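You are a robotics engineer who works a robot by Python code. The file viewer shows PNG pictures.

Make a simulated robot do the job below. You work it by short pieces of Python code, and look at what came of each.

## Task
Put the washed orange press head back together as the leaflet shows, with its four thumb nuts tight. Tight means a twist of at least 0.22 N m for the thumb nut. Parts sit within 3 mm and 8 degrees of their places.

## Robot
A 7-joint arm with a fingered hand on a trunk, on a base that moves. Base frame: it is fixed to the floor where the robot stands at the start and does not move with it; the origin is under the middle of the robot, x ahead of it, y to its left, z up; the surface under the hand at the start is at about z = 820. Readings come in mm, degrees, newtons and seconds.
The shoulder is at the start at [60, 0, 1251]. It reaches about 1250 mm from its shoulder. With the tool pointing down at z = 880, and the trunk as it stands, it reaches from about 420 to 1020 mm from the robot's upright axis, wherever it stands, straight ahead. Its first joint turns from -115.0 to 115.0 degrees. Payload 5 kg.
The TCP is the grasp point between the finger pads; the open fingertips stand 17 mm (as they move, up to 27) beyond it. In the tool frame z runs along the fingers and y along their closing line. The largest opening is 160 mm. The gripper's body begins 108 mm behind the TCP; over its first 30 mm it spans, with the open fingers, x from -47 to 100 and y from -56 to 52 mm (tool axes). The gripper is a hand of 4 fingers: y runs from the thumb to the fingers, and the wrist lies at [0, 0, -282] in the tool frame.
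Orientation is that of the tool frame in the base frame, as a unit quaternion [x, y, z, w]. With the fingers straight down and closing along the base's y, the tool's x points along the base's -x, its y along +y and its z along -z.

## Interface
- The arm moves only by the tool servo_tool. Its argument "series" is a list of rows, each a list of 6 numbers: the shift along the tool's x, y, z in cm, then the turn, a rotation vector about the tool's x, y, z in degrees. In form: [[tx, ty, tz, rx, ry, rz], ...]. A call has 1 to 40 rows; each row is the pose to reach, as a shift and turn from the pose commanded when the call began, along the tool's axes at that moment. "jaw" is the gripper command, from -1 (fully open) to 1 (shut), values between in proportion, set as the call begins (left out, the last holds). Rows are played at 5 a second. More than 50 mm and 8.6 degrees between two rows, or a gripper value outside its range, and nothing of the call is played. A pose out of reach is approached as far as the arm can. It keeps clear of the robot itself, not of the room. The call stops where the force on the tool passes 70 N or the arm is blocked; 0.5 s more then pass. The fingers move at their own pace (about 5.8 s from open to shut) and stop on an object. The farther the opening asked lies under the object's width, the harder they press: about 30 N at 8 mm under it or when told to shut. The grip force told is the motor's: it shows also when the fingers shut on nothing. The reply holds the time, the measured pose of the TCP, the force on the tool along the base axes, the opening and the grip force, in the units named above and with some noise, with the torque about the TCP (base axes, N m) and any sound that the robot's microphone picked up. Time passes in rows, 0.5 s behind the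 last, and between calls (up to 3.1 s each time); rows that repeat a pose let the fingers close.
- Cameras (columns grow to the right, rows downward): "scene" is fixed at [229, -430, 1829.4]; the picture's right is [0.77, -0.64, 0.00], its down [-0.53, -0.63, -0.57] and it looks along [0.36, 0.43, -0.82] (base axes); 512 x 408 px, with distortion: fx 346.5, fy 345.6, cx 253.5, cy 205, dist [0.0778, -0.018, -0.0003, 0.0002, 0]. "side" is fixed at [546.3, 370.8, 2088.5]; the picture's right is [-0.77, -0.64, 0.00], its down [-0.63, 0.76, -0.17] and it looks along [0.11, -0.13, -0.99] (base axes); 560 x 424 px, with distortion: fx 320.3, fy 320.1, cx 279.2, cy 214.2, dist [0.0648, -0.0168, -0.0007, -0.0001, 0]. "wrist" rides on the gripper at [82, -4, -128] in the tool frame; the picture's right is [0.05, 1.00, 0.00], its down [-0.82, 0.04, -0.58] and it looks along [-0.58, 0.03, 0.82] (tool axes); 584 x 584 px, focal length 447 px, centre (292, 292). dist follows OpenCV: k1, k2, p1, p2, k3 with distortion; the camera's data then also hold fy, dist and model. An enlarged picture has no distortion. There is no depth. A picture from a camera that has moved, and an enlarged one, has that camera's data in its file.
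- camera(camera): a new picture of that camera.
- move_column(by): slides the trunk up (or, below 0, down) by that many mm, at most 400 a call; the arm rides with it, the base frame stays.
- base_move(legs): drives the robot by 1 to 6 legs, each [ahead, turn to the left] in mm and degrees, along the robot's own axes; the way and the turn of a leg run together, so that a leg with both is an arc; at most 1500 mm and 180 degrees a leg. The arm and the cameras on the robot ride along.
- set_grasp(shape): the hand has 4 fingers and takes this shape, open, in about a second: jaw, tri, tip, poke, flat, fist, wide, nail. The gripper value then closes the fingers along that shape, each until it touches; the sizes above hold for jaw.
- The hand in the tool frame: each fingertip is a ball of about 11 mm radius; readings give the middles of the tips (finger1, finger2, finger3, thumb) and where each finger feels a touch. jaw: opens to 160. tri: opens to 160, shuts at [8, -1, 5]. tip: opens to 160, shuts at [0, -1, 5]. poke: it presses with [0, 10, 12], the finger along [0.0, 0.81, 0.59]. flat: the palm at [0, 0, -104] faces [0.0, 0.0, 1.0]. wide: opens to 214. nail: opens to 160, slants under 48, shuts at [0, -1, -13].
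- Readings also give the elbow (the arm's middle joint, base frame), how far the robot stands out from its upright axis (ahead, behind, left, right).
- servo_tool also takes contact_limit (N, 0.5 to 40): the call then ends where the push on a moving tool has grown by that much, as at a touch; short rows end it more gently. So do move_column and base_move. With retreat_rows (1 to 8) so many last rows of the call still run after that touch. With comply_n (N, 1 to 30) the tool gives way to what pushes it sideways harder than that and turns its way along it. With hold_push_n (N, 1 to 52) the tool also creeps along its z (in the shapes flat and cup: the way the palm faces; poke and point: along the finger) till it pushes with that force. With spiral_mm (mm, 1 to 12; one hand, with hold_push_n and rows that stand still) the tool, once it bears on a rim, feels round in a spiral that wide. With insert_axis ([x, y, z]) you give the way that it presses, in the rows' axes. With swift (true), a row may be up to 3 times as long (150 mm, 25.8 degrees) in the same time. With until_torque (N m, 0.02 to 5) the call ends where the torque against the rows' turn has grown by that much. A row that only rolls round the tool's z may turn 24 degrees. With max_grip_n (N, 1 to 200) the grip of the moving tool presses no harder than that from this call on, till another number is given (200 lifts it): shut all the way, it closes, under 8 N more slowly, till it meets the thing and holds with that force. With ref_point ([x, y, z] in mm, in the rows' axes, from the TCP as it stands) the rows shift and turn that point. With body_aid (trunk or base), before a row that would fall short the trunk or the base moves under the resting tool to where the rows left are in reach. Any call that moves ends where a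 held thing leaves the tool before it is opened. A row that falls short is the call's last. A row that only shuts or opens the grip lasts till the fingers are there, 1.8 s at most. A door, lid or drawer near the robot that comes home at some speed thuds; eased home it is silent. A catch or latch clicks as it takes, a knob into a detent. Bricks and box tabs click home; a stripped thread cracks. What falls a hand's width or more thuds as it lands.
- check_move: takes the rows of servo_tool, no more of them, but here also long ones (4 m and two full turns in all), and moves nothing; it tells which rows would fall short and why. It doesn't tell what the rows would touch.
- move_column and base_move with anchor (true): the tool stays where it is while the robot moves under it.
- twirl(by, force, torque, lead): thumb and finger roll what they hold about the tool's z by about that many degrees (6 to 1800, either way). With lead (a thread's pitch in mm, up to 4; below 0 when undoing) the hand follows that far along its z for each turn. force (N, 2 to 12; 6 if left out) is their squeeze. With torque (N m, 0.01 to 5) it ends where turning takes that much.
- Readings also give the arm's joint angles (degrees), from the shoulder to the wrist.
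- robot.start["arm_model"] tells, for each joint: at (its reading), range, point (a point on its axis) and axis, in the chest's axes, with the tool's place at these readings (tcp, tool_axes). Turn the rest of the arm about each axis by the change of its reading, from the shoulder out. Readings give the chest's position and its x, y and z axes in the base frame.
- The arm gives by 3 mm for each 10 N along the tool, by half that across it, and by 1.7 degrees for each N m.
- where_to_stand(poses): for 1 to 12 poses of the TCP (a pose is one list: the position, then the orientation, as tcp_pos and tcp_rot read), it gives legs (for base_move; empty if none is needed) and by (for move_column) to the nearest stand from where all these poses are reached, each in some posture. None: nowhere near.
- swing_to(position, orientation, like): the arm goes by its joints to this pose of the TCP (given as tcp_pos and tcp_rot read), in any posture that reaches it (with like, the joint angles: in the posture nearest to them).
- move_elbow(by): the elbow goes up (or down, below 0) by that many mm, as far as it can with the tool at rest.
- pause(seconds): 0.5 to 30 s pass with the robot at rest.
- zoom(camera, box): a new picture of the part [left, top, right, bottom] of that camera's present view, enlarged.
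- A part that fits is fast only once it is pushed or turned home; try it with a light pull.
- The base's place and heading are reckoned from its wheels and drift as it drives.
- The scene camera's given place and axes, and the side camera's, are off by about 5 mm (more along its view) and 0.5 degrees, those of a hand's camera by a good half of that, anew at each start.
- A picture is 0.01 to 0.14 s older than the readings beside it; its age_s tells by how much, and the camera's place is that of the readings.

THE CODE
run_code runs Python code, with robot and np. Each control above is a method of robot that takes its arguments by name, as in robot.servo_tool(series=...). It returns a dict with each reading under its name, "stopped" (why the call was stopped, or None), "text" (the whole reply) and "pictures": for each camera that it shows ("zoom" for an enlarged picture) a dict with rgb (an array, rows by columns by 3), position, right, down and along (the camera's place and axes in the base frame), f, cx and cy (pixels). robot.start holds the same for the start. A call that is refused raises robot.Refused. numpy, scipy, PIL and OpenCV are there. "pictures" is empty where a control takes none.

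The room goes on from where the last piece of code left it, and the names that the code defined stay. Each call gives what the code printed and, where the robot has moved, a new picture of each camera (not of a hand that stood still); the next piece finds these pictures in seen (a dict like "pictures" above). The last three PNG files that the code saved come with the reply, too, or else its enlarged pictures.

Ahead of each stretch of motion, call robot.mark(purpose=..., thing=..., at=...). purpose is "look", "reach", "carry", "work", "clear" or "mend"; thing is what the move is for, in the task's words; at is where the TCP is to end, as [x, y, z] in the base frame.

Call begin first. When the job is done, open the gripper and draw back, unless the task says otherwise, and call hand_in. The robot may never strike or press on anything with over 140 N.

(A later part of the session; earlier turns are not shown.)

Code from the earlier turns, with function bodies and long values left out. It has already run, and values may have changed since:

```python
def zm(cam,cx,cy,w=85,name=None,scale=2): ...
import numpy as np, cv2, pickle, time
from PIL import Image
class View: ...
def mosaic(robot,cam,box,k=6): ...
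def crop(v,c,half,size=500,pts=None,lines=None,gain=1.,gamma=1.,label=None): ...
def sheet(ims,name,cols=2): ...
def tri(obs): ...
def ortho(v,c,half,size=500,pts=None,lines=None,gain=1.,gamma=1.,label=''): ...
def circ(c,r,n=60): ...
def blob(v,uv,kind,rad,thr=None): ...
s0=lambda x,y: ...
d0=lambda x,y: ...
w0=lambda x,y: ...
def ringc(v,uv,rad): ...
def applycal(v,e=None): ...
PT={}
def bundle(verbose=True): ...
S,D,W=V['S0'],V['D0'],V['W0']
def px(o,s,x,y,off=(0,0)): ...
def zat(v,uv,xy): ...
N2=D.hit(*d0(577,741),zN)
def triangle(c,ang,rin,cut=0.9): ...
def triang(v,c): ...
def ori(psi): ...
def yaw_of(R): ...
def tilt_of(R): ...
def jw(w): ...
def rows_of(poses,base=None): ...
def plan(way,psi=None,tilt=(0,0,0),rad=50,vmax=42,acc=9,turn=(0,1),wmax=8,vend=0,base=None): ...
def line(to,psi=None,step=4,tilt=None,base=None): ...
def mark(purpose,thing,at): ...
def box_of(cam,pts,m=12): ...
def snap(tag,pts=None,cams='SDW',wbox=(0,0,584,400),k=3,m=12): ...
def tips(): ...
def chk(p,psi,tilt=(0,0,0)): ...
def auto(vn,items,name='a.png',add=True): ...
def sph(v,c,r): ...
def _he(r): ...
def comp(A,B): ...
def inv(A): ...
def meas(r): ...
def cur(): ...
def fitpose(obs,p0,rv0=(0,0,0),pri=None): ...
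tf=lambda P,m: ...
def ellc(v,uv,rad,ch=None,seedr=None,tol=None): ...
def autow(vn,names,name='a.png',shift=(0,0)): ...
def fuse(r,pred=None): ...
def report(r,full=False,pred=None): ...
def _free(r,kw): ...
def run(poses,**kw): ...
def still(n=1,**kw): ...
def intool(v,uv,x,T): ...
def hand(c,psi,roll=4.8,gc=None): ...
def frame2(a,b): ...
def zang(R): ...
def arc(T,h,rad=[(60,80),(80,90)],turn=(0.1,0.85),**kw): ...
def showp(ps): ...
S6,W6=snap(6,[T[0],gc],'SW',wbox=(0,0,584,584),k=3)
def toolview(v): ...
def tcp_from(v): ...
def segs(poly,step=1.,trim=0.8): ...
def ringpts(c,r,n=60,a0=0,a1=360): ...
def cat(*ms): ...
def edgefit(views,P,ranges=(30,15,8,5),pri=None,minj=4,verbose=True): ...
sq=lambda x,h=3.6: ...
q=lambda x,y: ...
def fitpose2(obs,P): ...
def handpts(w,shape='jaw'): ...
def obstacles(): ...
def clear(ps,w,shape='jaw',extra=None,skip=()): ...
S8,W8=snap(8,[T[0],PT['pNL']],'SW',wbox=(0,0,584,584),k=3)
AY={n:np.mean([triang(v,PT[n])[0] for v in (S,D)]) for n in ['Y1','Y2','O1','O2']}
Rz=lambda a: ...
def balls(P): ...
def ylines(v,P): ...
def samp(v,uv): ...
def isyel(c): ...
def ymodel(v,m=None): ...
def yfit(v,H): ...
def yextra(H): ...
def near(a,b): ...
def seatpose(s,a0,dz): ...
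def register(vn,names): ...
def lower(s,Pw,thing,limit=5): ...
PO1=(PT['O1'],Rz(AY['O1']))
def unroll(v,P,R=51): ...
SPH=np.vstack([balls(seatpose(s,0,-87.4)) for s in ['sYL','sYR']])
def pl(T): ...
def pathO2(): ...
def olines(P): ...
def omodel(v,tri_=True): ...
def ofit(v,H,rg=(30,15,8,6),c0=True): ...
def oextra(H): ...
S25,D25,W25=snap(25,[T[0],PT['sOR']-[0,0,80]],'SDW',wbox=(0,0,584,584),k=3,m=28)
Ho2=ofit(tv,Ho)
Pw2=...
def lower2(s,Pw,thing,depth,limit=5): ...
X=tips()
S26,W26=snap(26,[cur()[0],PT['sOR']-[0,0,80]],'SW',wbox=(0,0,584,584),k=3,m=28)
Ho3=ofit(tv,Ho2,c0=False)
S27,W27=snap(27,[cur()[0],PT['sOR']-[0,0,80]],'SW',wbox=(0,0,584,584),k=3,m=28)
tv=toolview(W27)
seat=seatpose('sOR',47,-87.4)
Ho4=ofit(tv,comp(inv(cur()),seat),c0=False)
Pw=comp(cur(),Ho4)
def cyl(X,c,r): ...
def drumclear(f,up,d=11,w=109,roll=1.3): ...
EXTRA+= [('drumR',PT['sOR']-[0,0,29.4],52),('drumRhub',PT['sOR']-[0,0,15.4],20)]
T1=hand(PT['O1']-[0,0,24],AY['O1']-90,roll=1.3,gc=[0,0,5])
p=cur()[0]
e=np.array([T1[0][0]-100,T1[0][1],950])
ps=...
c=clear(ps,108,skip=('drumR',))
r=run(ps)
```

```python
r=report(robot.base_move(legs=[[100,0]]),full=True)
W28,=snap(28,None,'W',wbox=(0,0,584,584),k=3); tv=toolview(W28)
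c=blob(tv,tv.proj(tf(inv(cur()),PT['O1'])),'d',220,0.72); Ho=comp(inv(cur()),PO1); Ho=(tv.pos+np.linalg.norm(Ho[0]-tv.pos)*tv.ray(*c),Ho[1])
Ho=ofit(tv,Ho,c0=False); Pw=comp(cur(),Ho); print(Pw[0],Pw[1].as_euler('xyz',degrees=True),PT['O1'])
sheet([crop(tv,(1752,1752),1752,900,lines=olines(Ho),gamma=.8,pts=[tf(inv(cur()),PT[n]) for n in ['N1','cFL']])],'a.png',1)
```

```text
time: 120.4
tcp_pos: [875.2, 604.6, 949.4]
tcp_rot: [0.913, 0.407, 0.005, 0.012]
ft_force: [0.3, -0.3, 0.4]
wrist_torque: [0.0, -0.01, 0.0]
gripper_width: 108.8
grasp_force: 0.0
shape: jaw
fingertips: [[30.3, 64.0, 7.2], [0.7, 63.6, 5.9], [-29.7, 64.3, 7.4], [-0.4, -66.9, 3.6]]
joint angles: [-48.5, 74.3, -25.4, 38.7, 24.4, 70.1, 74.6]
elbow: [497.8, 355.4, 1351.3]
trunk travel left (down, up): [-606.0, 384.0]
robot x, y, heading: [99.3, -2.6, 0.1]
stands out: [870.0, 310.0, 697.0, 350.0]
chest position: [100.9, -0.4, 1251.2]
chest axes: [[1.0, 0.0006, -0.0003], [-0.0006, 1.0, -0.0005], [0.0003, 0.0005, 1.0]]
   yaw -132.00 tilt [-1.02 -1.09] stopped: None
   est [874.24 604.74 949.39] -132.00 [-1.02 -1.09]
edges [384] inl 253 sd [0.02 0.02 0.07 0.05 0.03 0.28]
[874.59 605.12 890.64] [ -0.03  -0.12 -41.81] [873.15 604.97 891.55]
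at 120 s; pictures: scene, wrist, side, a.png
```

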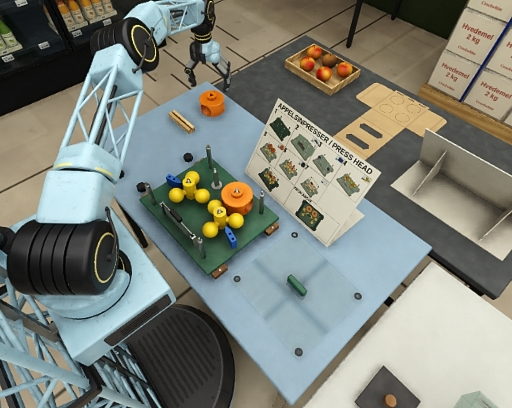

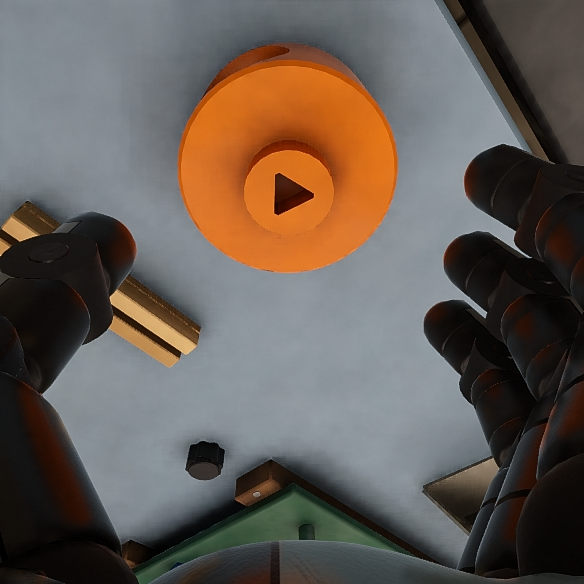

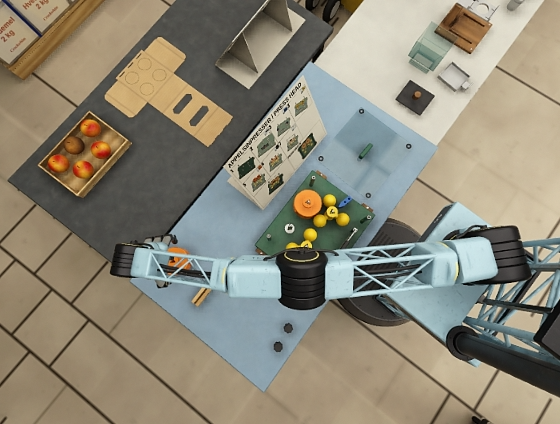

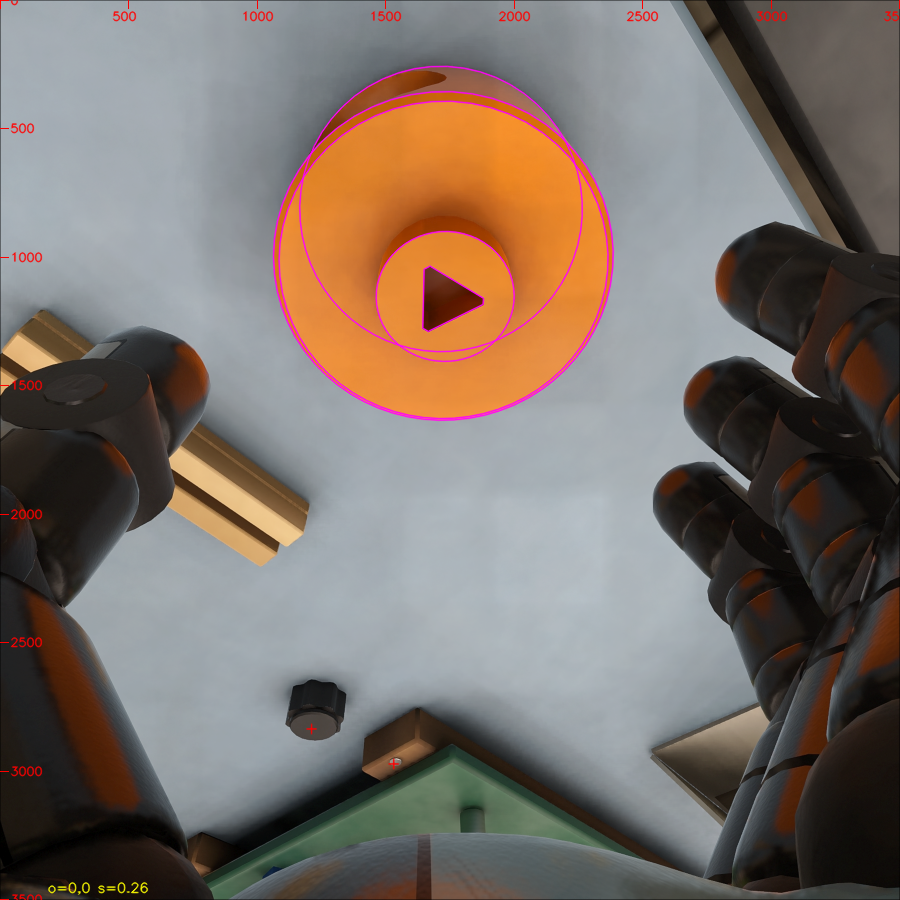

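```python
T=hand(Pw[0]-[0,0,24],AY['O1']-90,roll=1.3,gc=[0,0,5])
ps=plan([T[0]],yaw_of(T[1]),tilt_of(T[1]),vmax=20,acc=6); print(len(ps),robot.check_move(series=rows_of(ps))['text'][:100])
r=run(ps,jaw=jw(124))
W29,=snap(29,None,'W',wbox=(100,0,484,400),k=3); tv=toolview(W29)
Ho=ofit(tv,comp(inv(cur()),Pw)); Pw=comp(cur(),Ho)
T=hand(Pw[0]-[0,0,24],AY['O1']-90,roll=1.3,gc=[0,0,5]); print(T[0]-cur()[0])
assert np.linalg.norm(T[0]-cur()[0])<5
r=run(line(T[0],yaw_of(T[1]),step=3,tilt=tilt_of(T[1]))+[T]*10,jaw=1,max_grip_n=22)
W30,=snap(30,None,'W',wbox=(100,0,484,400),k=3); tv=toolview(W30)
Ho=ofit(tv,comp(inv(cur()),Pw),(50,30,15,8,6)); Pw=comp(cur(),Ho); print(Ho[0],Pw[0],Pw[1].as_euler('xyz',degrees=True))
sheet([crop(tv,(1800,1350),1050,600,lines=olines(Ho),gamma=.8)],'b.png',1)
```

```text
7 every row is in reach
fingertips at the last pose, as now bent (base frame): [[942.0, 585.0, 867.0],
   off plan [-0.02  0.63  1.03]
time: 122.4 | tcp_pos: [874.5, 605.8, 873.5] | ft_force: [0.0, -0.4, 0.1] | wrist_torque: [0.02, 0.03, -0.01] | gripper_width: 122.4 | grasp_force: 0.2 | shape: jaw | fingertips: [[29.7, 72.7, 7.8], [-0.2, 72.2, 5.0], [-29.9, 71.6, 7.4], [-0.6, -74.0, 4.3]] | joint angles: [-47.7, 80.2, -24.2, 35.9, 24.5, 66.7, 75.3] | joints allow a turn about the tool's z of: [100.0, -260.0] | chest position: [100.4, -0.6, 1251.2]
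   yaw -131.94 tilt [-0.96 -1.07] stopped: None
   est [874.49 605.56 872.24] -131.94 [-0.96 -1.07]
edges [380] inl 198 sd [0.02 0.02 0.03 0.03 0.03 0.23]
[ 0.34 -0.6   0.49]
   off plan [ 0.54 -0.94 -0.77]
time: 125.5 | tcp_pos: [875.9, 604.1, 872.2] | ft_force: [0.0, 1.7, -0.1] | mean force: [-0.02, -0.17, -0.14] | wrist_torque: [-0.01, -0.02, -0.02] | gripper_width: 89.8 | grasp_force: 22.1 | shape: jaw | fingertips: [[30.1, 50.6, 5.8], [0.0, 59.5, 5.9], [-30.0, 51.0, 6.3], [0.5, -62.0, 3.9]] | touch: [[25.9, 44.3, 5.9], [-0.2, 52.5, 3.4], [-26.0, 44.0, 6.0], [-0.1, -52.7, 2.8]] | joint angles: [-47.4, 80.0, -23.9, 36.2, 24.7, 66.7, 74.8] | joints allow a turn about the tool's z of: [100.0, -260.0] | chest position: [100.6, -0.4, 1251.2]
   yaw -131.95 tilt [-0.78 -0.88] stopped: None
   est [875.06 604.56 872.4 ] -131.95 [-0.78 -0.88]
edges [384] inl 203 sd [0.02 0.02 0.03 0.03 0.03 0.24]
[  0.36  -0.32 -19.17] [874.77 605.3  891.55] [  0.08  -0.23 -41.43]
at 126 s; pictures: scene, wrist, side, b.png
```

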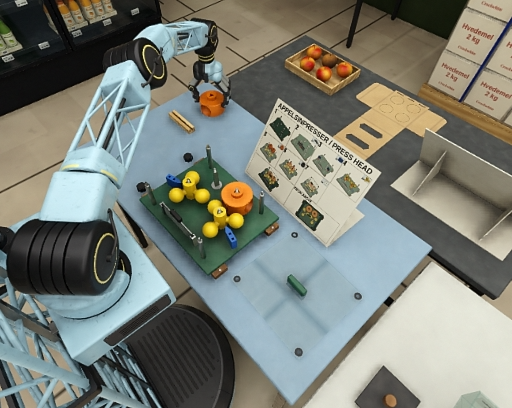

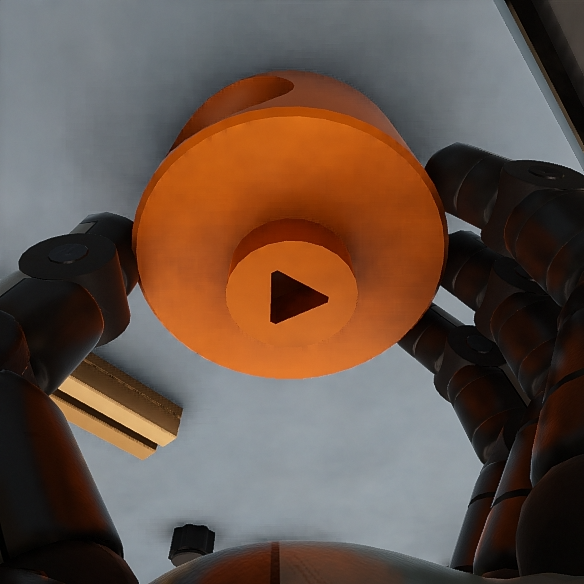

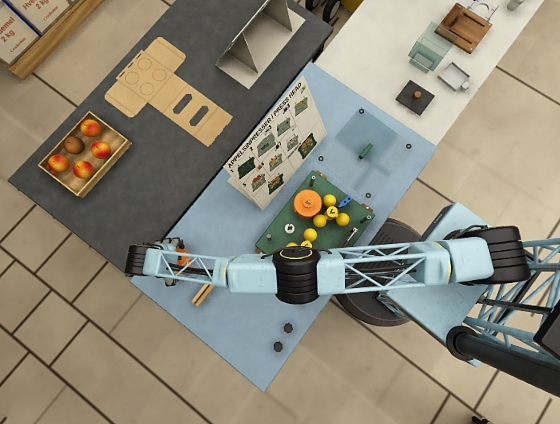

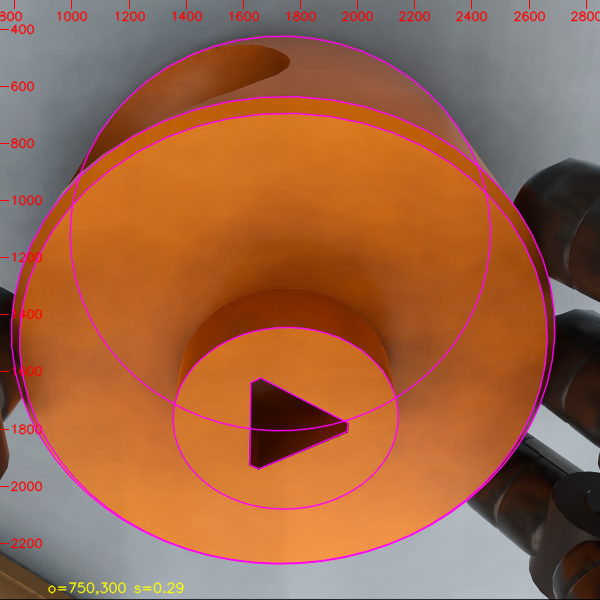

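```python
goal=seatpose('sOL',zang(Pw[1]),9)
T=comp((goal[0]+[0.8,0,0],goal[1]),inv(Ho)); print(T[0],yaw_of(T[1]),tilt_of(T[1]),zang(goal[1]))
ps=arc(T,1062,rad=[(150,200),(45,40)],turn=(0.1,0.8),acc=6,vmax=38); showp(ps)
c=clear(ps,100,extra=oextra(Ho)); assert c>5
t=robot.check_move(series=rows_of(ps))['text']; print(t); assert t.startswith('every')
mark('carry','orange drum',T[0]-[0,0,72])
r=run(ps)
S31,D31,W31=snap(31,[T[0],PT['sOL']-[0,0,80]],'SDW',wbox=(0,0,584,584),k=3,m=28); tv=toolview(W31)
Ho2=ofit(tv,Ho); Pw=comp(cur(),Ho2); print(Ho2[0],Pw[0],Pw[1].as_euler('xyz',degrees=True),goal[0],zang(goal[1]))
Pw2=edgefit([(S31,omodel(S31))],Pw,(16,12,8,6),pri=lambda Q:np.r_[(Q[0]-Pw[0])/[.3,.3,.1],(Q[1]*Pw[1].inv()).as_rotvec(degrees=True)/0.04]); print(Pw2[0],Pw2[1].as_euler('xyz',degrees=True),tf(Pw2,[0,0,-72])-PT['sOL'])
sheet([crop(tv,(1752,1350),1100,500,lines=olines(Ho2),gamma=.7),crop(S31,Pw[0]-[0,0,40],170,500,lines=olines(Pw2)),crop(D31,Pw[0]-[0,0,40],150,500,lines=olines(Pw2))],'b.png',3)
```

```text
[ 621.74  230.52 1008.34] -132.7915824960276 [-0.69 -0.64 -0.  ] -42.272282690057665
[[875, 605, 876, -132], [875, 605, 886, -132], [875, 605, 901, -132], [875, 604, 922, -132], [873, 602, 947, -132], [868, 594, 978, -132], [857, 578, 1008, -132], [842, 555, 1031, -132], [823, 528, 1047, -132], [803, 499, 1056, -132], [783, 469, 1061, -132], [763, 438, 1062, -132], [742, 408, 1062, -133], [722, 378, 1062, -133], [701, 348, 1062, -133], [681, 318, 1062, -133], [661, 288, 1062, -133], [643, 262, 1062, -133], [629, 241, 1054, -133], [623, 232, 1037, -133], [622, 231, 1022, -133], [622, 231, 1012, -133], [622, 231, 1008, -133]]
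clearance [(9.0, 'sOL'), (26.9, 'pFL'), (35.5, 'sYL'), (35.5, 'sYLhub')]
every row is in reach
fingertips at the last pose, as now bent (base frame): [[680.0, 218.0, 1003.0], [665.0, 191.0, 1003.0], [639.0, 174.0, 1003.0], [576.0, 273.0, 1004.0]]
   off plan [-1.33  0.46 -0.31]
time: 130.5 | tcp_pos: [620.7, 231.3, 1008.3] | ft_force: [0.4, -0.6, -2.6] | wrist_torque: [0.01, 0.0, 0.0] | gripper_width: 89.8 | grasp_force: 22.2 | shape: jaw | fingertips: [[30.1, 50.6, 5.8], [0.0, 59.5, 5.9], [-30.0, 51.0, 6.3], [0.5, -62.0, 3.9]] | touch: [[24.8, 43.9, 6.6], [0.3, 52.1, 3.2], [-26.4, 44.2, 6.8], [0.2, -53.6, 3.7]] | joint angles: [-49.2, 29.1, -26.1, 125.7, 23.4, 29.7, 48.4] | joints allow a turn about the tool's z of: [160.0, -300.0] | chest position: [100.7, -0.6, 1251.6]
   yaw -132.78 tilt [-0.78 -0.56] stopped: None
   est [ 620.55  230.94 1008.06] -132.78 [-0.78 -0.56]
edges [381] inl 172 sd [0.02 0.02 0.03 0.04 0.03 0.24]
[  0.38  -0.29 -19.18] [ 620.41  231.67 1027.24] [ -0.09   0.05 -42.31] [ 620.74  231.24 1027.5 ] -42.272282690057665
edges [367] inl 292 sd [0.05 0.08 0.09 0.03 0.04 0.04]
[ 620.43  231.2  1027.23] [ -0.13   0.06 -42.32] [-0.47 -0.11  8.73]
at 131 s; pictures: scene, wrist, side, b.png
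```

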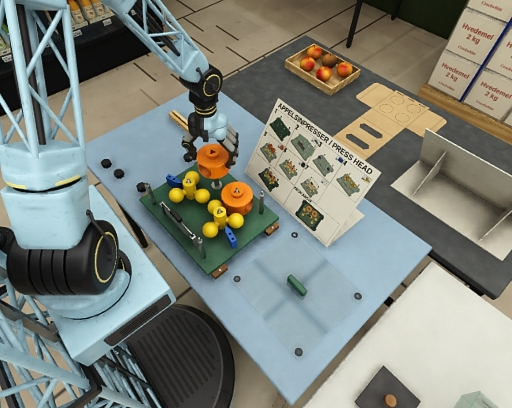

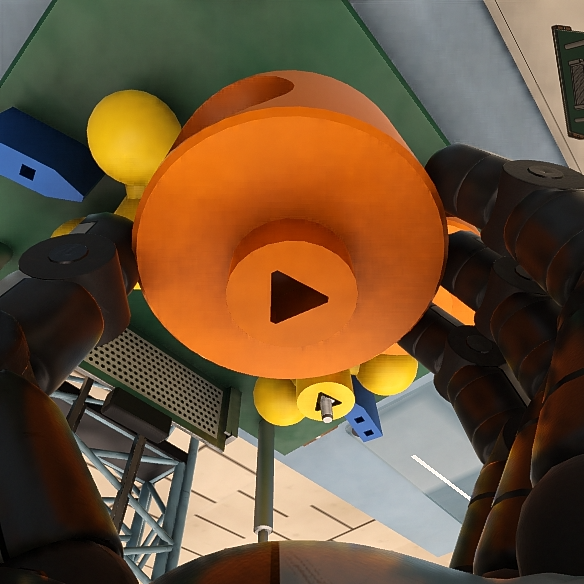

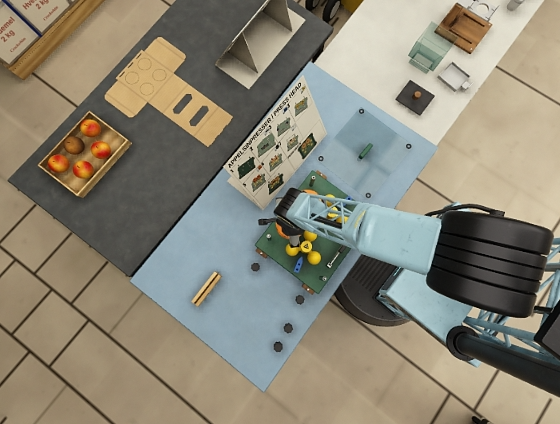

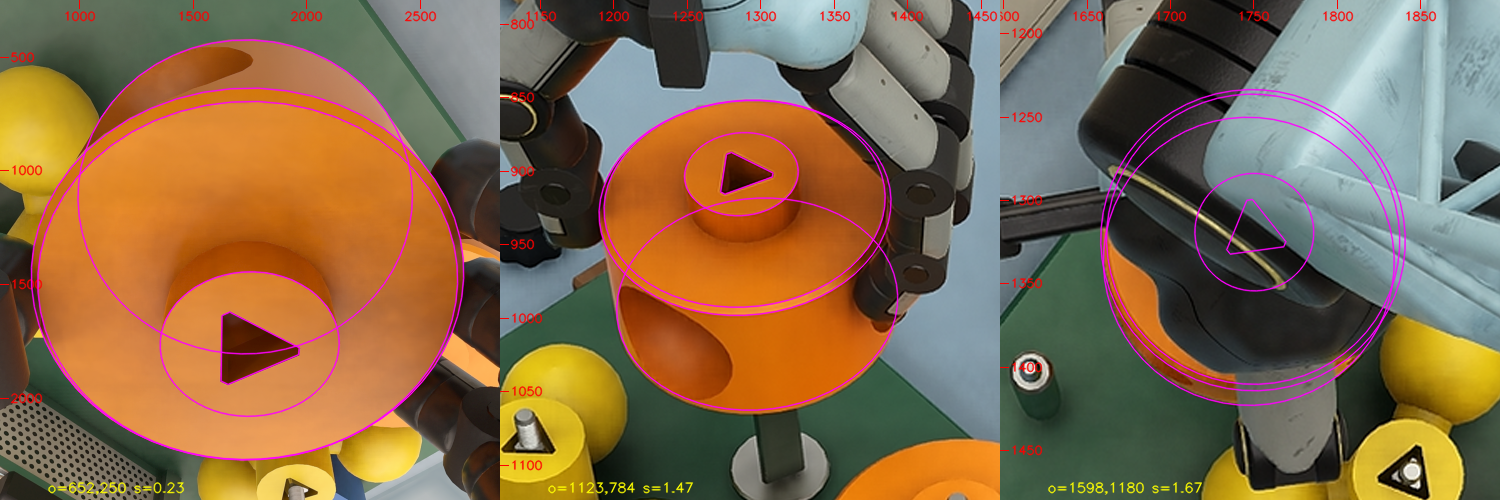

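```python
r=lower2('sOL',Pw2,'orange drum',66)
assert r['stopped'] is None
W32,=snap(32,None,'W',wbox=(100,0,484,400),k=3); tv=toolview(W32)
Ho3=ofit(tv,Ho2,c0=False); Pw=comp(cur(),Ho3); print(Ho3[0],Pw[0]-PT['sOL'],Pw[1].as_euler('xyz',degrees=True))
assert np.linalg.norm(Ho3[0]-Ho2[0])<2
mark('clear','orange drum',cur()[0])
r=still(2,jaw=jw(108))
S33,W33=snap(33,[cur()[0],PT['sOL']-[0,0,80]],'SW',wbox=(0,0,584,584),k=3,m=28); tv=toolview(W33)
seat=seatpose('sOL',-42,-87.4)
Ho4=ofit(tv,comp(inv(cur()),seat),c0=False); Pw=comp(cur(),Ho4); print(Pw[0]-PT['sOL'],Pw[1].as_euler('xyz',degrees=True))
sheet([crop(tv,(1752,1350),1100,600,lines=olines(Ho4),gamma=.7),crop(S33,Pw[0]-[0,0,40],170,600,lines=olines(seat))],'b.png',2)
```

```text
[ 0.35  0.05 -5.73] -132.7375217804732 [-0.72 -0.69  0.  ]
   off plan [ 0.79 -0.82  1.05]
time: 135.2 | tcp_pos: [622.3, 230.3, 937.4] | ft_force: [0.3, -0.5, -1.8] | wrist_torque: [0.02, 0.0, 0.02] | gripper_width: 89.7 | grasp_force: 21.9 | shape: jaw | fingertips: [[29.3, 50.2, 6.1], [0.0, 59.5, 5.9], [-30.0, 51.0, 6.3], [0.5, -62.0, 3.9]] | touch: [[26.3, 42.9, 6.2], [0.4, 52.2, 3.2], [-26.6, 43.5, 6.5], [0.5, -53.2, 3.0]] | joint angles: [-43.8, 36.1, -19.8, 126.0, 30.2, 21.6, 42.3] | joints allow a turn about the tool's z of: [160.0, -300.0] | chest position: [100.5, -0.6, 1251.7]
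   yaw -132.82 tilt [-0.57 -0.8 ] stopped: None
   est [621.34 230.54 936.91] -132.82 [-0.57 -0.8 ]
edges [385] inl 185 sd [0.02 0.02 0.03 0.03 0.03 0.24]
[  0.4   -0.39 -19.16] [0.32 0.05 9.57] [  0.16   0.02 -42.34]
   off plan [ 0.54 -0.05  0.17]
time: 136.8 | tcp_pos: [622.5, 230.6, 937.1] | ft_force: [0.4, -1.2, -0.2] | mean force: [0.08, -0.2, -1.01] | wrist_torque: [-0.01, 0.01, -0.01] | gripper_width: 108.9 | grasp_force: 0.0 | shape: jaw | fingertips: [[30.9, 64.8, 6.6], [-0.3, 65.2, 6.6], [-29.8, 64.0, 7.0], [-0.2, -67.3, 4.5]] | joint angles: [-43.8, 36.2, -19.8, 125.9, 30.2, 21.6, 42.3] | joints allow a turn about the tool's z of: [160.0, -300.0] | chest position: [100.4, -0.7, 1251.7]
   yaw -132.84 tilt [-0.52 -0.83] stopped: None
   est [621.57 230.51 936.98] -132.84 [-0.52 -0.83]
edges [378] inl 214 sd [0.02 0.02 0.05 0.04 0.04 0.24]
[  0.41   0.29 -15.26] [ -0.02  -0.1  -42.94]
at 137 s; pictures: scene, wrist, side, b.png
```

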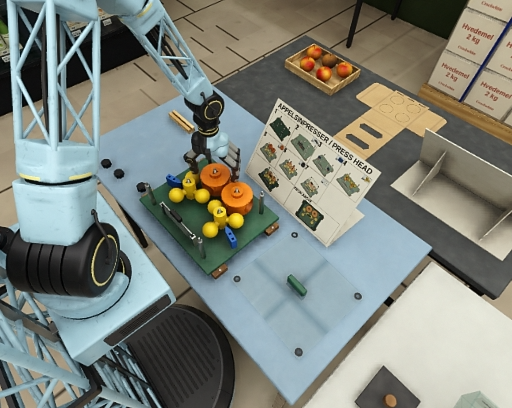

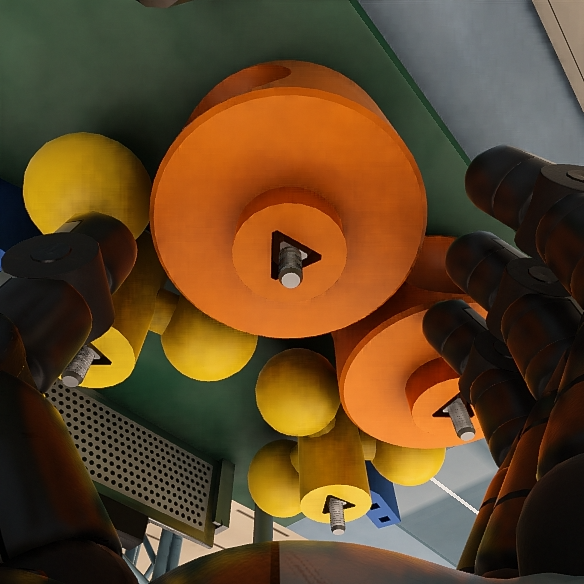

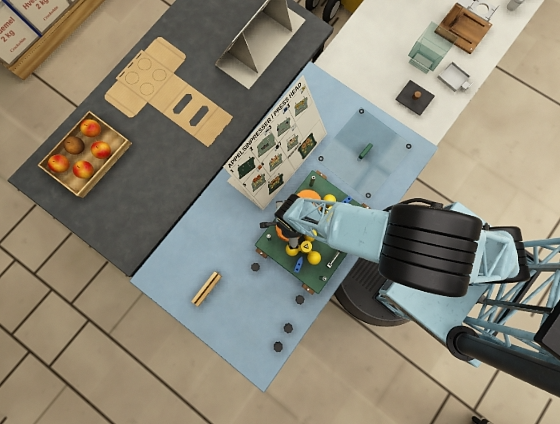

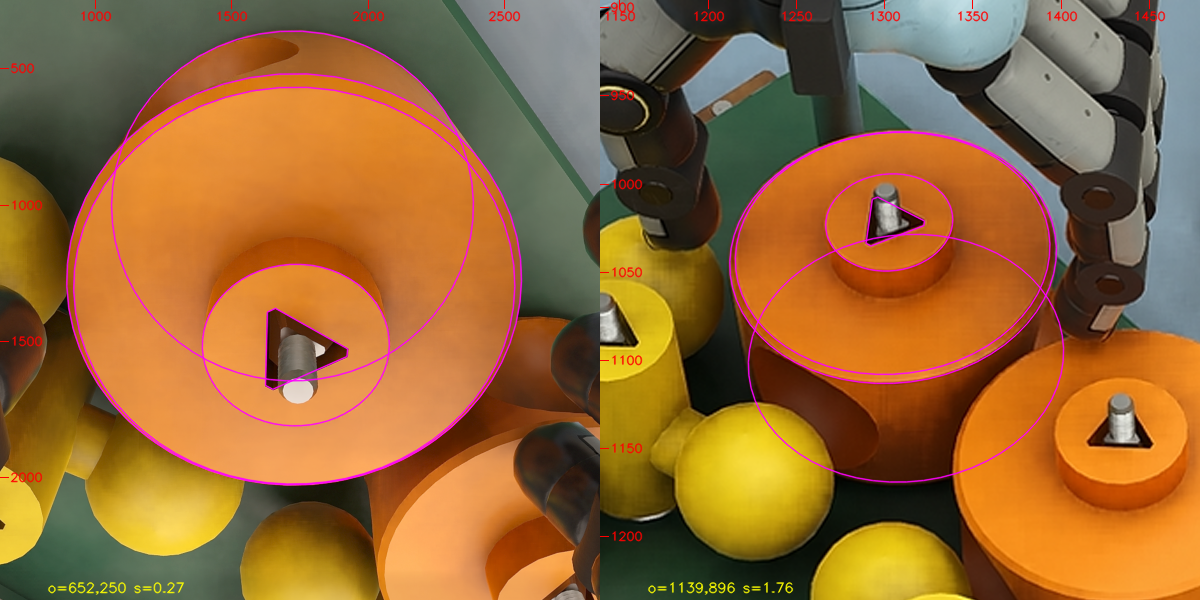

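```python
autow('W33',['sOL','sOR','sYR','sYL'],'c.png'); register('W33',['sOL','sOR','sYR','sYL']); print(tcp_from(W33)[0]-cur()[0])
def unthread(v,c,R=3.9):
    d=v.pos-c; a0=np.arctan2(d[1],d[0]); a=a0+np.radians(np.linspace(-70,70,280)); z=-np.arange(0,16,1/30)
    X=c+np.stack([R*np.cos(a)[None]+0*z[:,None],R*np.sin(a)[None]+0*z[:,None],z[:,None]+0*a[None]],-1)
    uv=(v.proj(X)-0.5).astype(np.float32); im=cv2.remap(v.rgb,uv[...,0],uv[...,1],cv2.INTER_CUBIC).astype(float).mean(2)
    im=np.clip(128+(im/np.median(im[80:420],0)-1)*500,0,255).astype(np.uint8); im=np.dstack([im]*3).copy()
    for k in range(0,16,3): cv2.line(im,(0,k*30),(20,k*30),(255,0,0),1)
    return im
ims=[]
for s in ['sOL','sOR','sYR','sYL']:
    c=W33.proj(PT[s]-[0,0,8])/6; v=mosaic(robot,'wrist',[c[0]-48,c[1]-48,c[0]+48,c[1]+48],6); applycal(v,W33.e); ims.append(unthread(v,PT[s]))
sheet(ims+[unthread(W8,PT['sYL'])],'a.png',5)
im=crop(W25,(2350,2700),480,900)[::-1,::-1]; Image.fromarray(im).save('b.png')
```

```text
sOL [ 4.18 -2.79]; sOR [ 3.   -4.13]; sYR [ 2.4 -1.5]; sYL [1.45 1.27]; 
reg [-0.44  0.12  0.11 -0.01  0.09  0.08] res [-0.41  0.25  0.03  0.58  0.45 -0.15  0.06 -0.68]
[-0.55 -0.17  0.05]
at 137 s; pictures: c.png, a.png, b.png
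```

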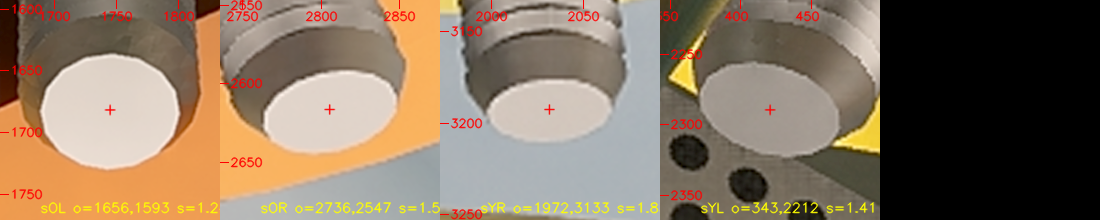

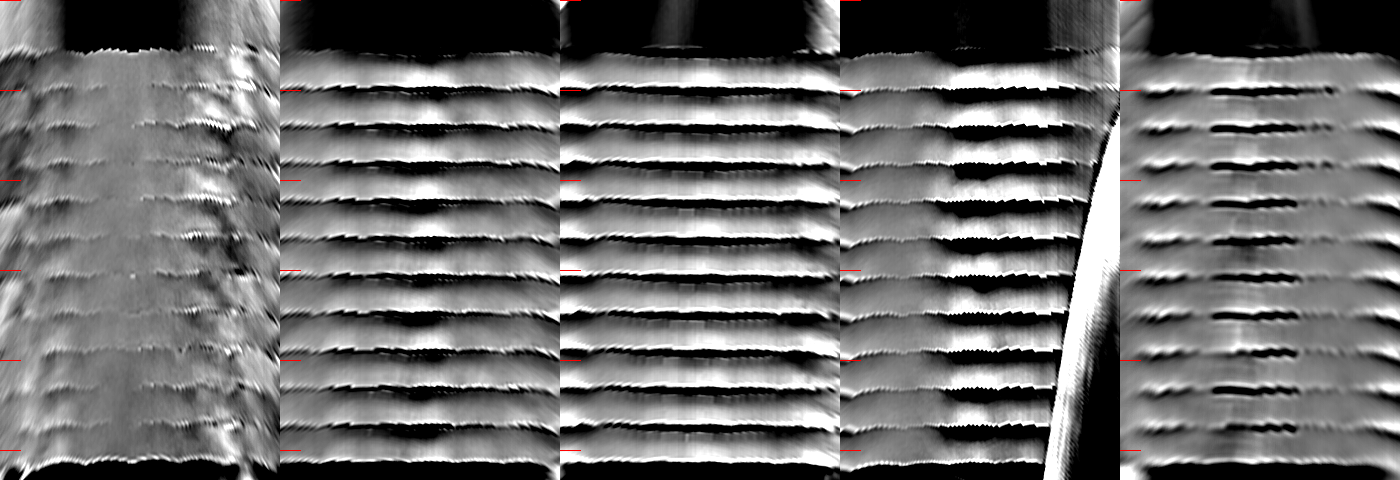

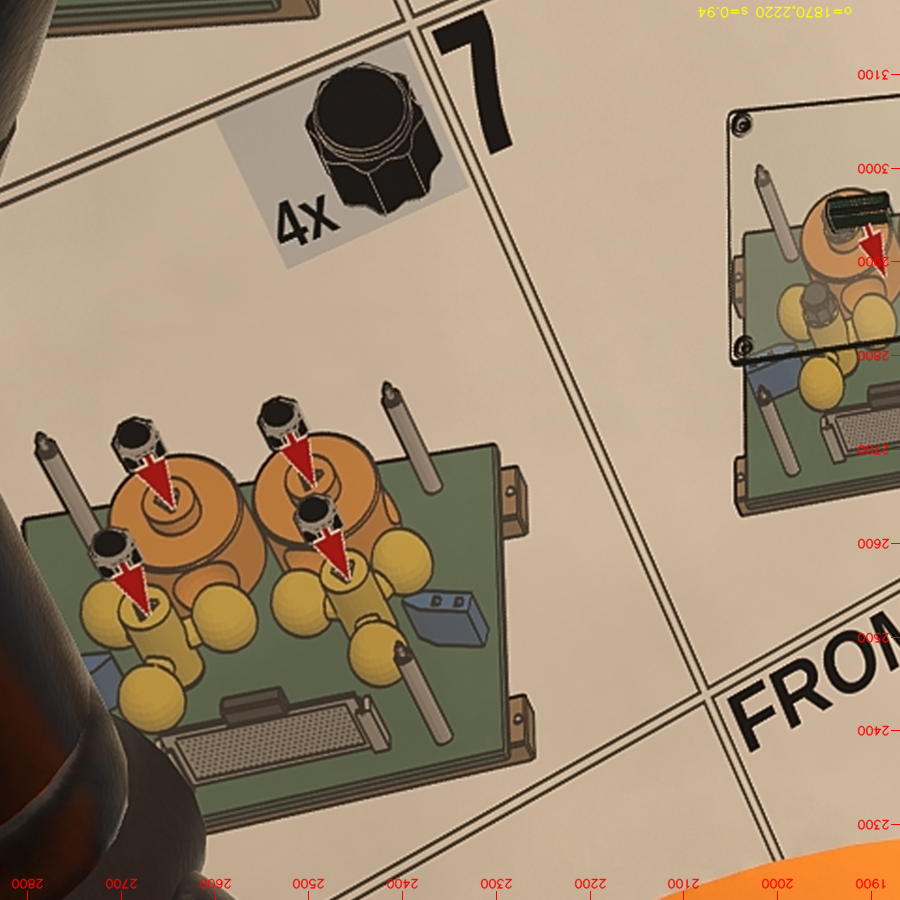

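```python
EXTRA+= [('drumL',PT['sOL']-[0,0,29.4],52),('drumLhub',PT['sOL']-[0,0,15.4],20)]
p=cur()[0]
e=np.array([p[0]+2,p[1]+25,1015])
ps=plan([[p[0],p[1],1000],e],-118,(0,0,0),rad=[(30,25)],turn=(0.4,1),acc=8); showp(ps)
mark('clear','orange drum',e)
r=run(ps)
mark('reach','thumb nut',PT['N1']-[0,0,3])
r=report(robot.set_grasp(shape='tip'),pred=cur())
S34,D34=snap(34,[cur()[0]+[130,0,0],cur()[0]+[-130,0,100],PT['N1'],PT['N4'],N2],'SD',m=15)
sheet([crop(S34,cur()[0]+[20,0,40],300,900,lines=[sph(S34,t,11) for t in tips()])],'a.png',1)
```

```text
[[622, 231, 941, -133], [622, 231, 952, -133], [622, 231, 970, -133], [622, 233, 988, -129], [622, 240, 1002, -124], [623, 247, 1010, -121], [623, 253, 1014, -119], [624, 256, 1015, -118]]
   off plan [0.45 0.07 0.7 ]
time: 138.8 | tcp_pos: [624.8, 255.5, 1015.9] | ft_force: [-0.5, 0.4, 0.7] | wrist_torque: [0.02, 0.0, -0.01] | gripper_width: 109.0 | grasp_force: 0.2 | shape: jaw | fingertips: [[30.9, 64.8, 6.6], [-0.3, 65.2, 6.6], [-29.8, 64.0, 7.0], [-0.2, -67.3, 4.5]] | joint angles: [-47.7, 28.7, -22.3, 123.6, 20.7, 31.1, 38.2] | joints allow a turn about the tool's z of: [170.0, -290.0] | chest position: [100.6, -0.9, 1251.7]
   yaw -118.06 tilt [ 0.   -0.05] stopped: None
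   est [ 623.77  255.54 1015.32] -118.06 [ 0.   -0.05]
   off plan [0.32 0.16 0.37]
time: 139.7 | tcp_pos: [624.9, 255.6, 1015.9] | ft_force: [0.2, -1.2, -0.4] | wrist_torque: [-0.01, 0.01, 0.0] | gripper_width: 159.8 | grasp_force: 0.1 | shape: tip | fingertips: [[30.1, 122.9, -12.5], [0.0, 91.6, 5.7], [-30.5, 121.9, -12.2], [-0.5, -91.7, 4.8]] | joint angles: [-47.7, 28.7, -22.3, 123.6, 20.7, 31.0, 38.2] | chest position: [100.4, -0.6, 1251.7]
   yaw -118.10 tilt [ 0.   -0.08] stopped: None
   est [ 623.9   255.61 1015.46] -118.10 [ 0.   -0.08]
at 140 s; pictures: scene, wrist, side, a.png
```

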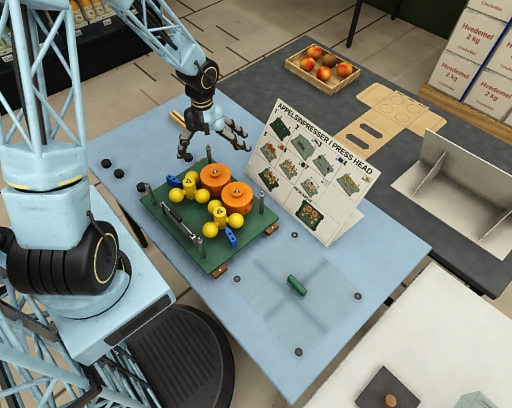

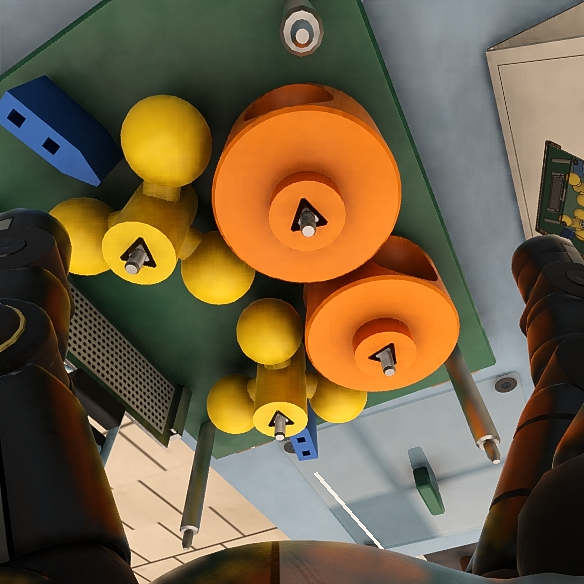

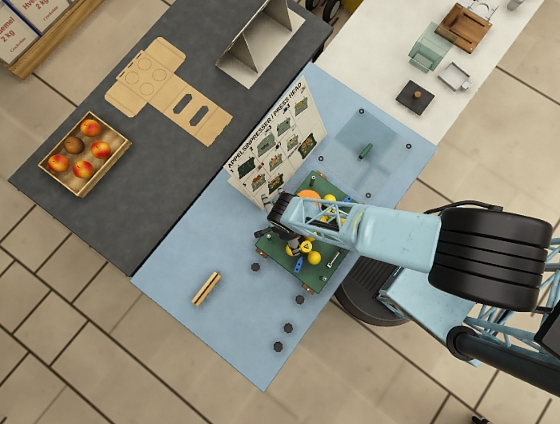

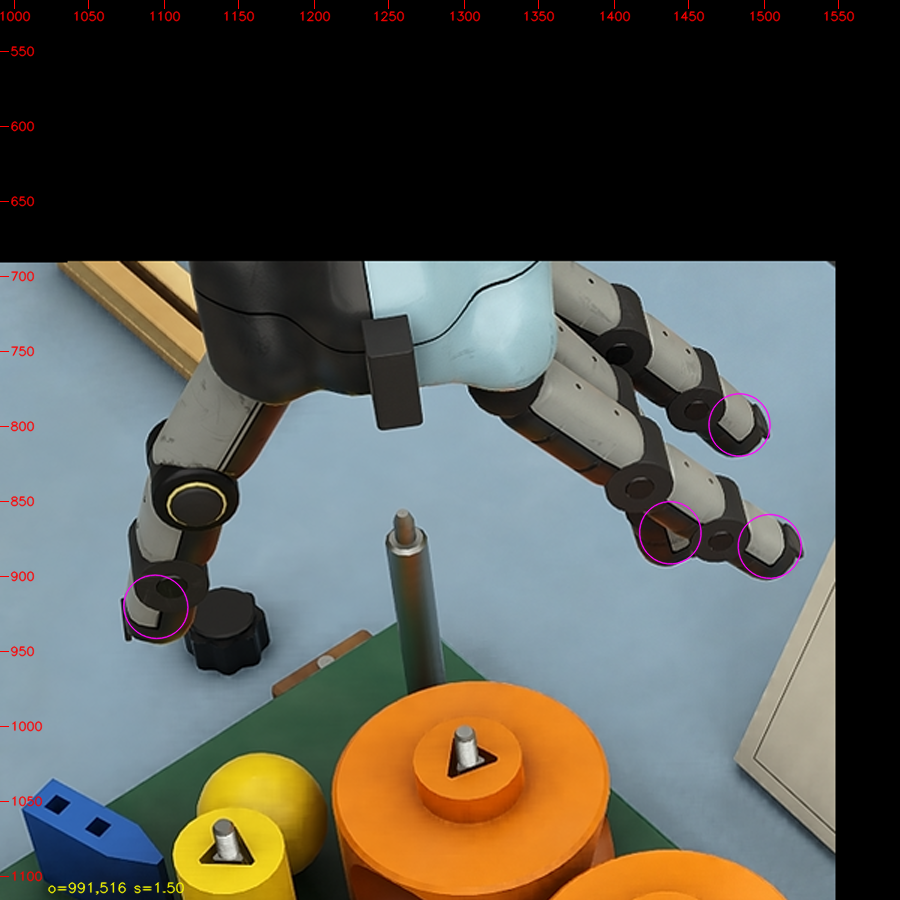

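```python
SPLAY=[(122.5,-12.4),(104,-33),(77,-64),(37,-110)]
zN=PT['N1'][2]
def nutprof(n=160):
    a=np.linspace(0,2*np.pi,n,endpoint=False); r=15.8+1.2*np.cos(8*a); P=np.stack([r*np.cos(a),r*np.sin(a),0*a],1); Tn=np.roll(P,-1,0)-np.roll(P,1,0); return P,Tn/np.linalg.norm(Tn,axis=1)[:,None]
NP,NT=nutprof()
def nlines(P): return [tf(P,circ([0,0,0],13.2)),tf(P,np.vstack([NP,NP[:1]])-[0,0,3]),tf(P,np.vstack([NP,NP[:1]])-[0,0,21])]
NUT={}
for n,c in [('N1',PT['N1']),('N2',D.hit(*d0(577,741.3),zN)),('N3',D.hit(*d0(541.8,826.5),zN)),('N4',PT['N4'])]:
    m=ringpts([0,0,0],14.3,80)
    P=edgefit([(D,m)],(c.copy(),Rz(0)),(6,6),pri=lambda Q:np.r_[(Q[0][2]-zN)/0.01,Q[1].as_rotvec(degrees=True)/0.01],minj=1,verbose=False)
    a=np.radians(np.arange(360)); u=np.stack([np.cos(a),np.sin(a),0*a],1)
    g=sum(samp(D,D.proj(c+rr*u-[0,0,5])).mean(1) for rr in (15.5,16,16.5,17))
    ph=np.degrees(np.angle((-(g-g.mean())*np.exp(8j*a)).sum()))/8
    NUT[n]=(c.copy(),Rz(ph)); print(n,c,P[0]-c,ph)
sheet([crop(D,NUT[n][0],36,300,lines=nlines(NUT[n])[:2],gamma=.5) for n in NUT]+[crop(W6,NUT['N1'][0]-[0,0,9],230,300,lines=nlines(NUT['N1']),gamma=.5),crop(W,NUT['N1'][0]-[0,0,9],160,300,lines=nlines(NUT['N1']),gamma=.5)],'a.png',3)
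sheet([crop(W6,NUT['N1'][0]-[0,0,9],230,800,lines=nlines(NUT['N1']),gamma=.45)],'b.png',1)
for s,psi in [('sYR',-60),('sYR',-170),('sYL',-110),('sOL',-90),('sOR',-90)]:
    print(s,psi,robot.check_move(series=rows_of([(PT[s]+[0,0,70],ori(psi)),(PT[s]+[0,0,25],ori(psi)),(PT[s],ori(psi))]))['text'].split('\n')[0])
print(robot.check_move(series=rows_of([(NUT['N2'][0]+[0,0,180],ori(-45)),(NUT['N2'][0],ori(-45))]))['text'].split('\n')[0])
```

```text
N1 [627.8  429.54 840.16] [ 1.07  0.65 -0.  ] 12.289813757352178
N2 [418.95 412.87 840.16] [-0.84 -0.64 -0.  ] 4.335522811870283
N3 [387.35 520.9  840.16] [-0.94  1.06 -0.  ] -14.753981131389788
N4 [374.22 595.06 840.14] [-1.1   0.55  0.02] 20.752879416088607
sYR -60 every row is in reach
sYR -170 every row is in reach
sYL -110 every row is in reach
sOL -90 every row is in reach
sOR -90 every row is in reach
every row is in reach
at 140 s; pictures: scene, wrist, side, a.png, b.png
```

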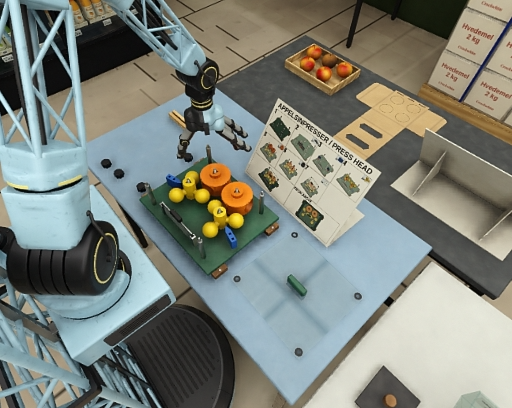

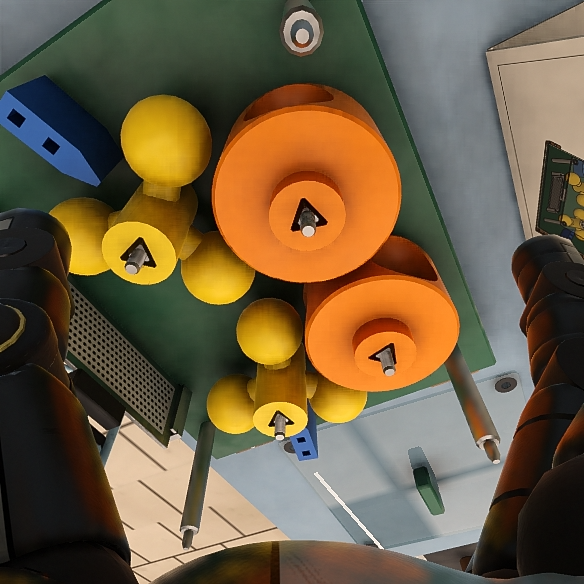

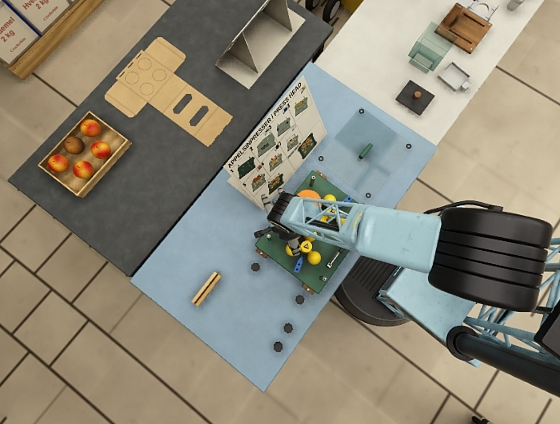

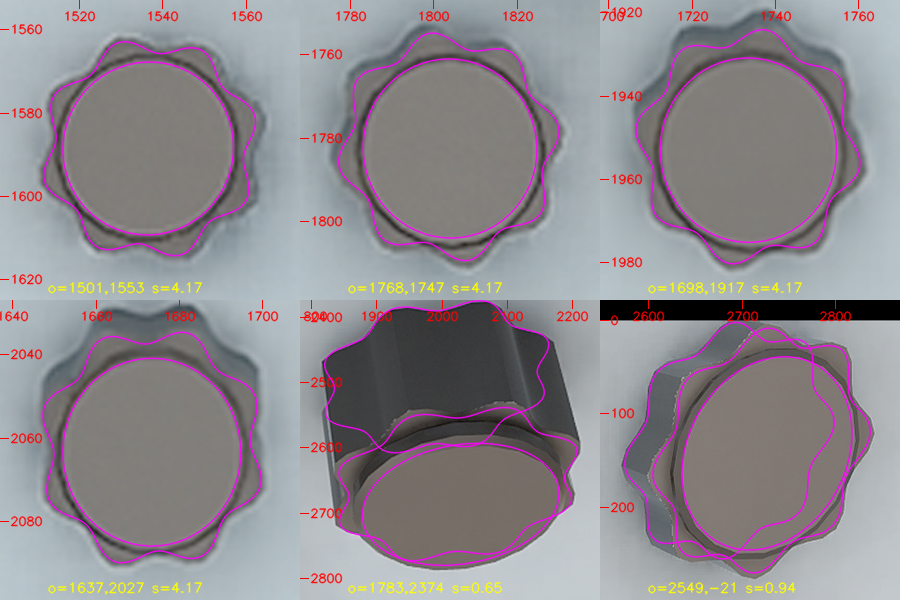

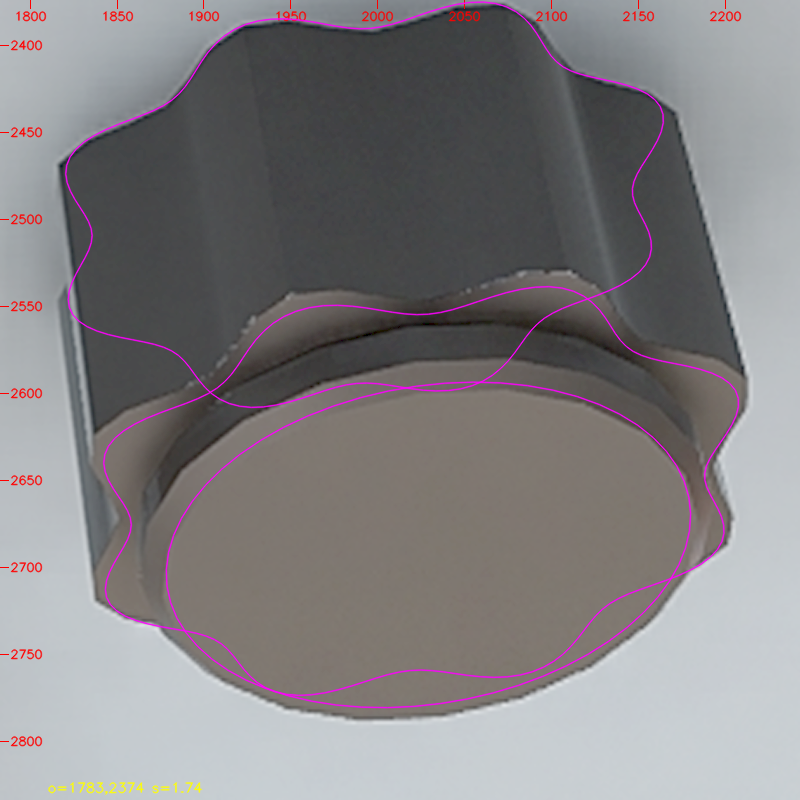

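```python
def nutprof(n=160):
    a=np.linspace(0,2*np.pi,n,endpoint=False); r=16.15+1.2*np.cos(8*a); P=np.stack([r*np.cos(a),r*np.sin(a),0*a],1); Tn=np.roll(P,-1,0)-np.roll(P,1,0); return P,Tn/np.linalg.norm(Tn,axis=1)[:,None]
NP,NT=nutprof()
def nlines(P): return [tf(P,circ([0,0,0],13.3)),tf(P,np.vstack([NP,NP[:1]])-[0,0,4]),tf(P,np.vstack([NP,NP[:1]])-[0,0,20.7])]
def nutgrasp(c,f,dz=0): return hand(np.asarray(c)+[0,0,-7+dz],f-90,roll=2.0,gc=[0,-1,5])
T=nutgrasp(NUT['N1'][0],-10.2,4)
p=cur()[0]
ps=plan([[T[0][0],T[0][1],1015],T[0]],yaw_of(T[1]),tilt_of(T[1]),rad=[(75,90)],turn=(0,0.7),acc=5,vmax=24); showp(ps)
c=min(clear(ps,160,'tip'),clear(ps,100,'tip'),clear(ps,50,'tip')); assert c>5
r=run(ps,jaw=jw(48))
S35,W35=snap(35,[cur()[0]],'SW',wbox=(150,130,434,324),k=3,m=25)
sheet([crop(S35,cur()[0],110,700,lines=[sph(S35,t,11) for t in tips()],gamma=.6),crop(W35,(1752,1400),800,700,lines=nlines(NUT['N1']),gamma=.5)],'a.png',2)
```

```text
[[624, 259, 1015, -118], [624, 267, 1015, -117], [625, 280, 1015, -116], [625, 298, 1015, -114], [626, 320, 1015, -112], [626, 343, 1015, -110], [627, 367, 1014, -108], [628, 389, 1009, -106], [628, 408, 995, -104], [628, 421, 976, -102], [629, 427, 953, -101], [629, 429, 930, -100], [629, 429, 907, -100], [629, 429, 884, -100], [629, 429, 867, -100], [629, 429, 854, -100], [629, 429, 846, -100], [629, 429, 842, -100]]
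clearance [(48.7, 'pFL'), (64.9, 'sYL'), (74.1, 'sYLhub'), (85.1, 'sOL')]
clearance [(29.0, 'pFL'), (66.2, 'sOL'), (66.5, 'sYL'), (74.4, 'drumLhub')]
clearance [(23.3, 'pFL'), (55.9, 'sOL'), (67.9, 'drumLhub'), (74.8, 'sYL')]
   off plan [-1.51  0.3   0.89]
time: 143.8 | tcp_pos: [627.1, 429.3, 842.8] | ft_force: [0.7, 0.1, -0.8] | wrist_torque: [-0.02, 0.04, 0.03] | gripper_width: 48.3 | grasp_force: 0.0 | shape: tip | fingertips: [[29.9, 125.6, -15.7], [-0.6, 33.6, 5.8], [-30.4, 125.3, -14.7], [0.3, -36.8, 4.3]] | joint angles: [-52.5, 51.5, -11.8, 107.0, 20.5, 22.3, 36.3] | joints allow a turn about the tool's z of: [170.0, -280.0] | chest position: [100.4, -0.6, 1251.7]
   yaw -100.16 tilt [-0.35 -1.91] stopped: None
   est [627.51 429.61 842.84] -100.16 [-0.35 -1.91]
at 144 s; pictures: scene, wrist, side, a.png
```

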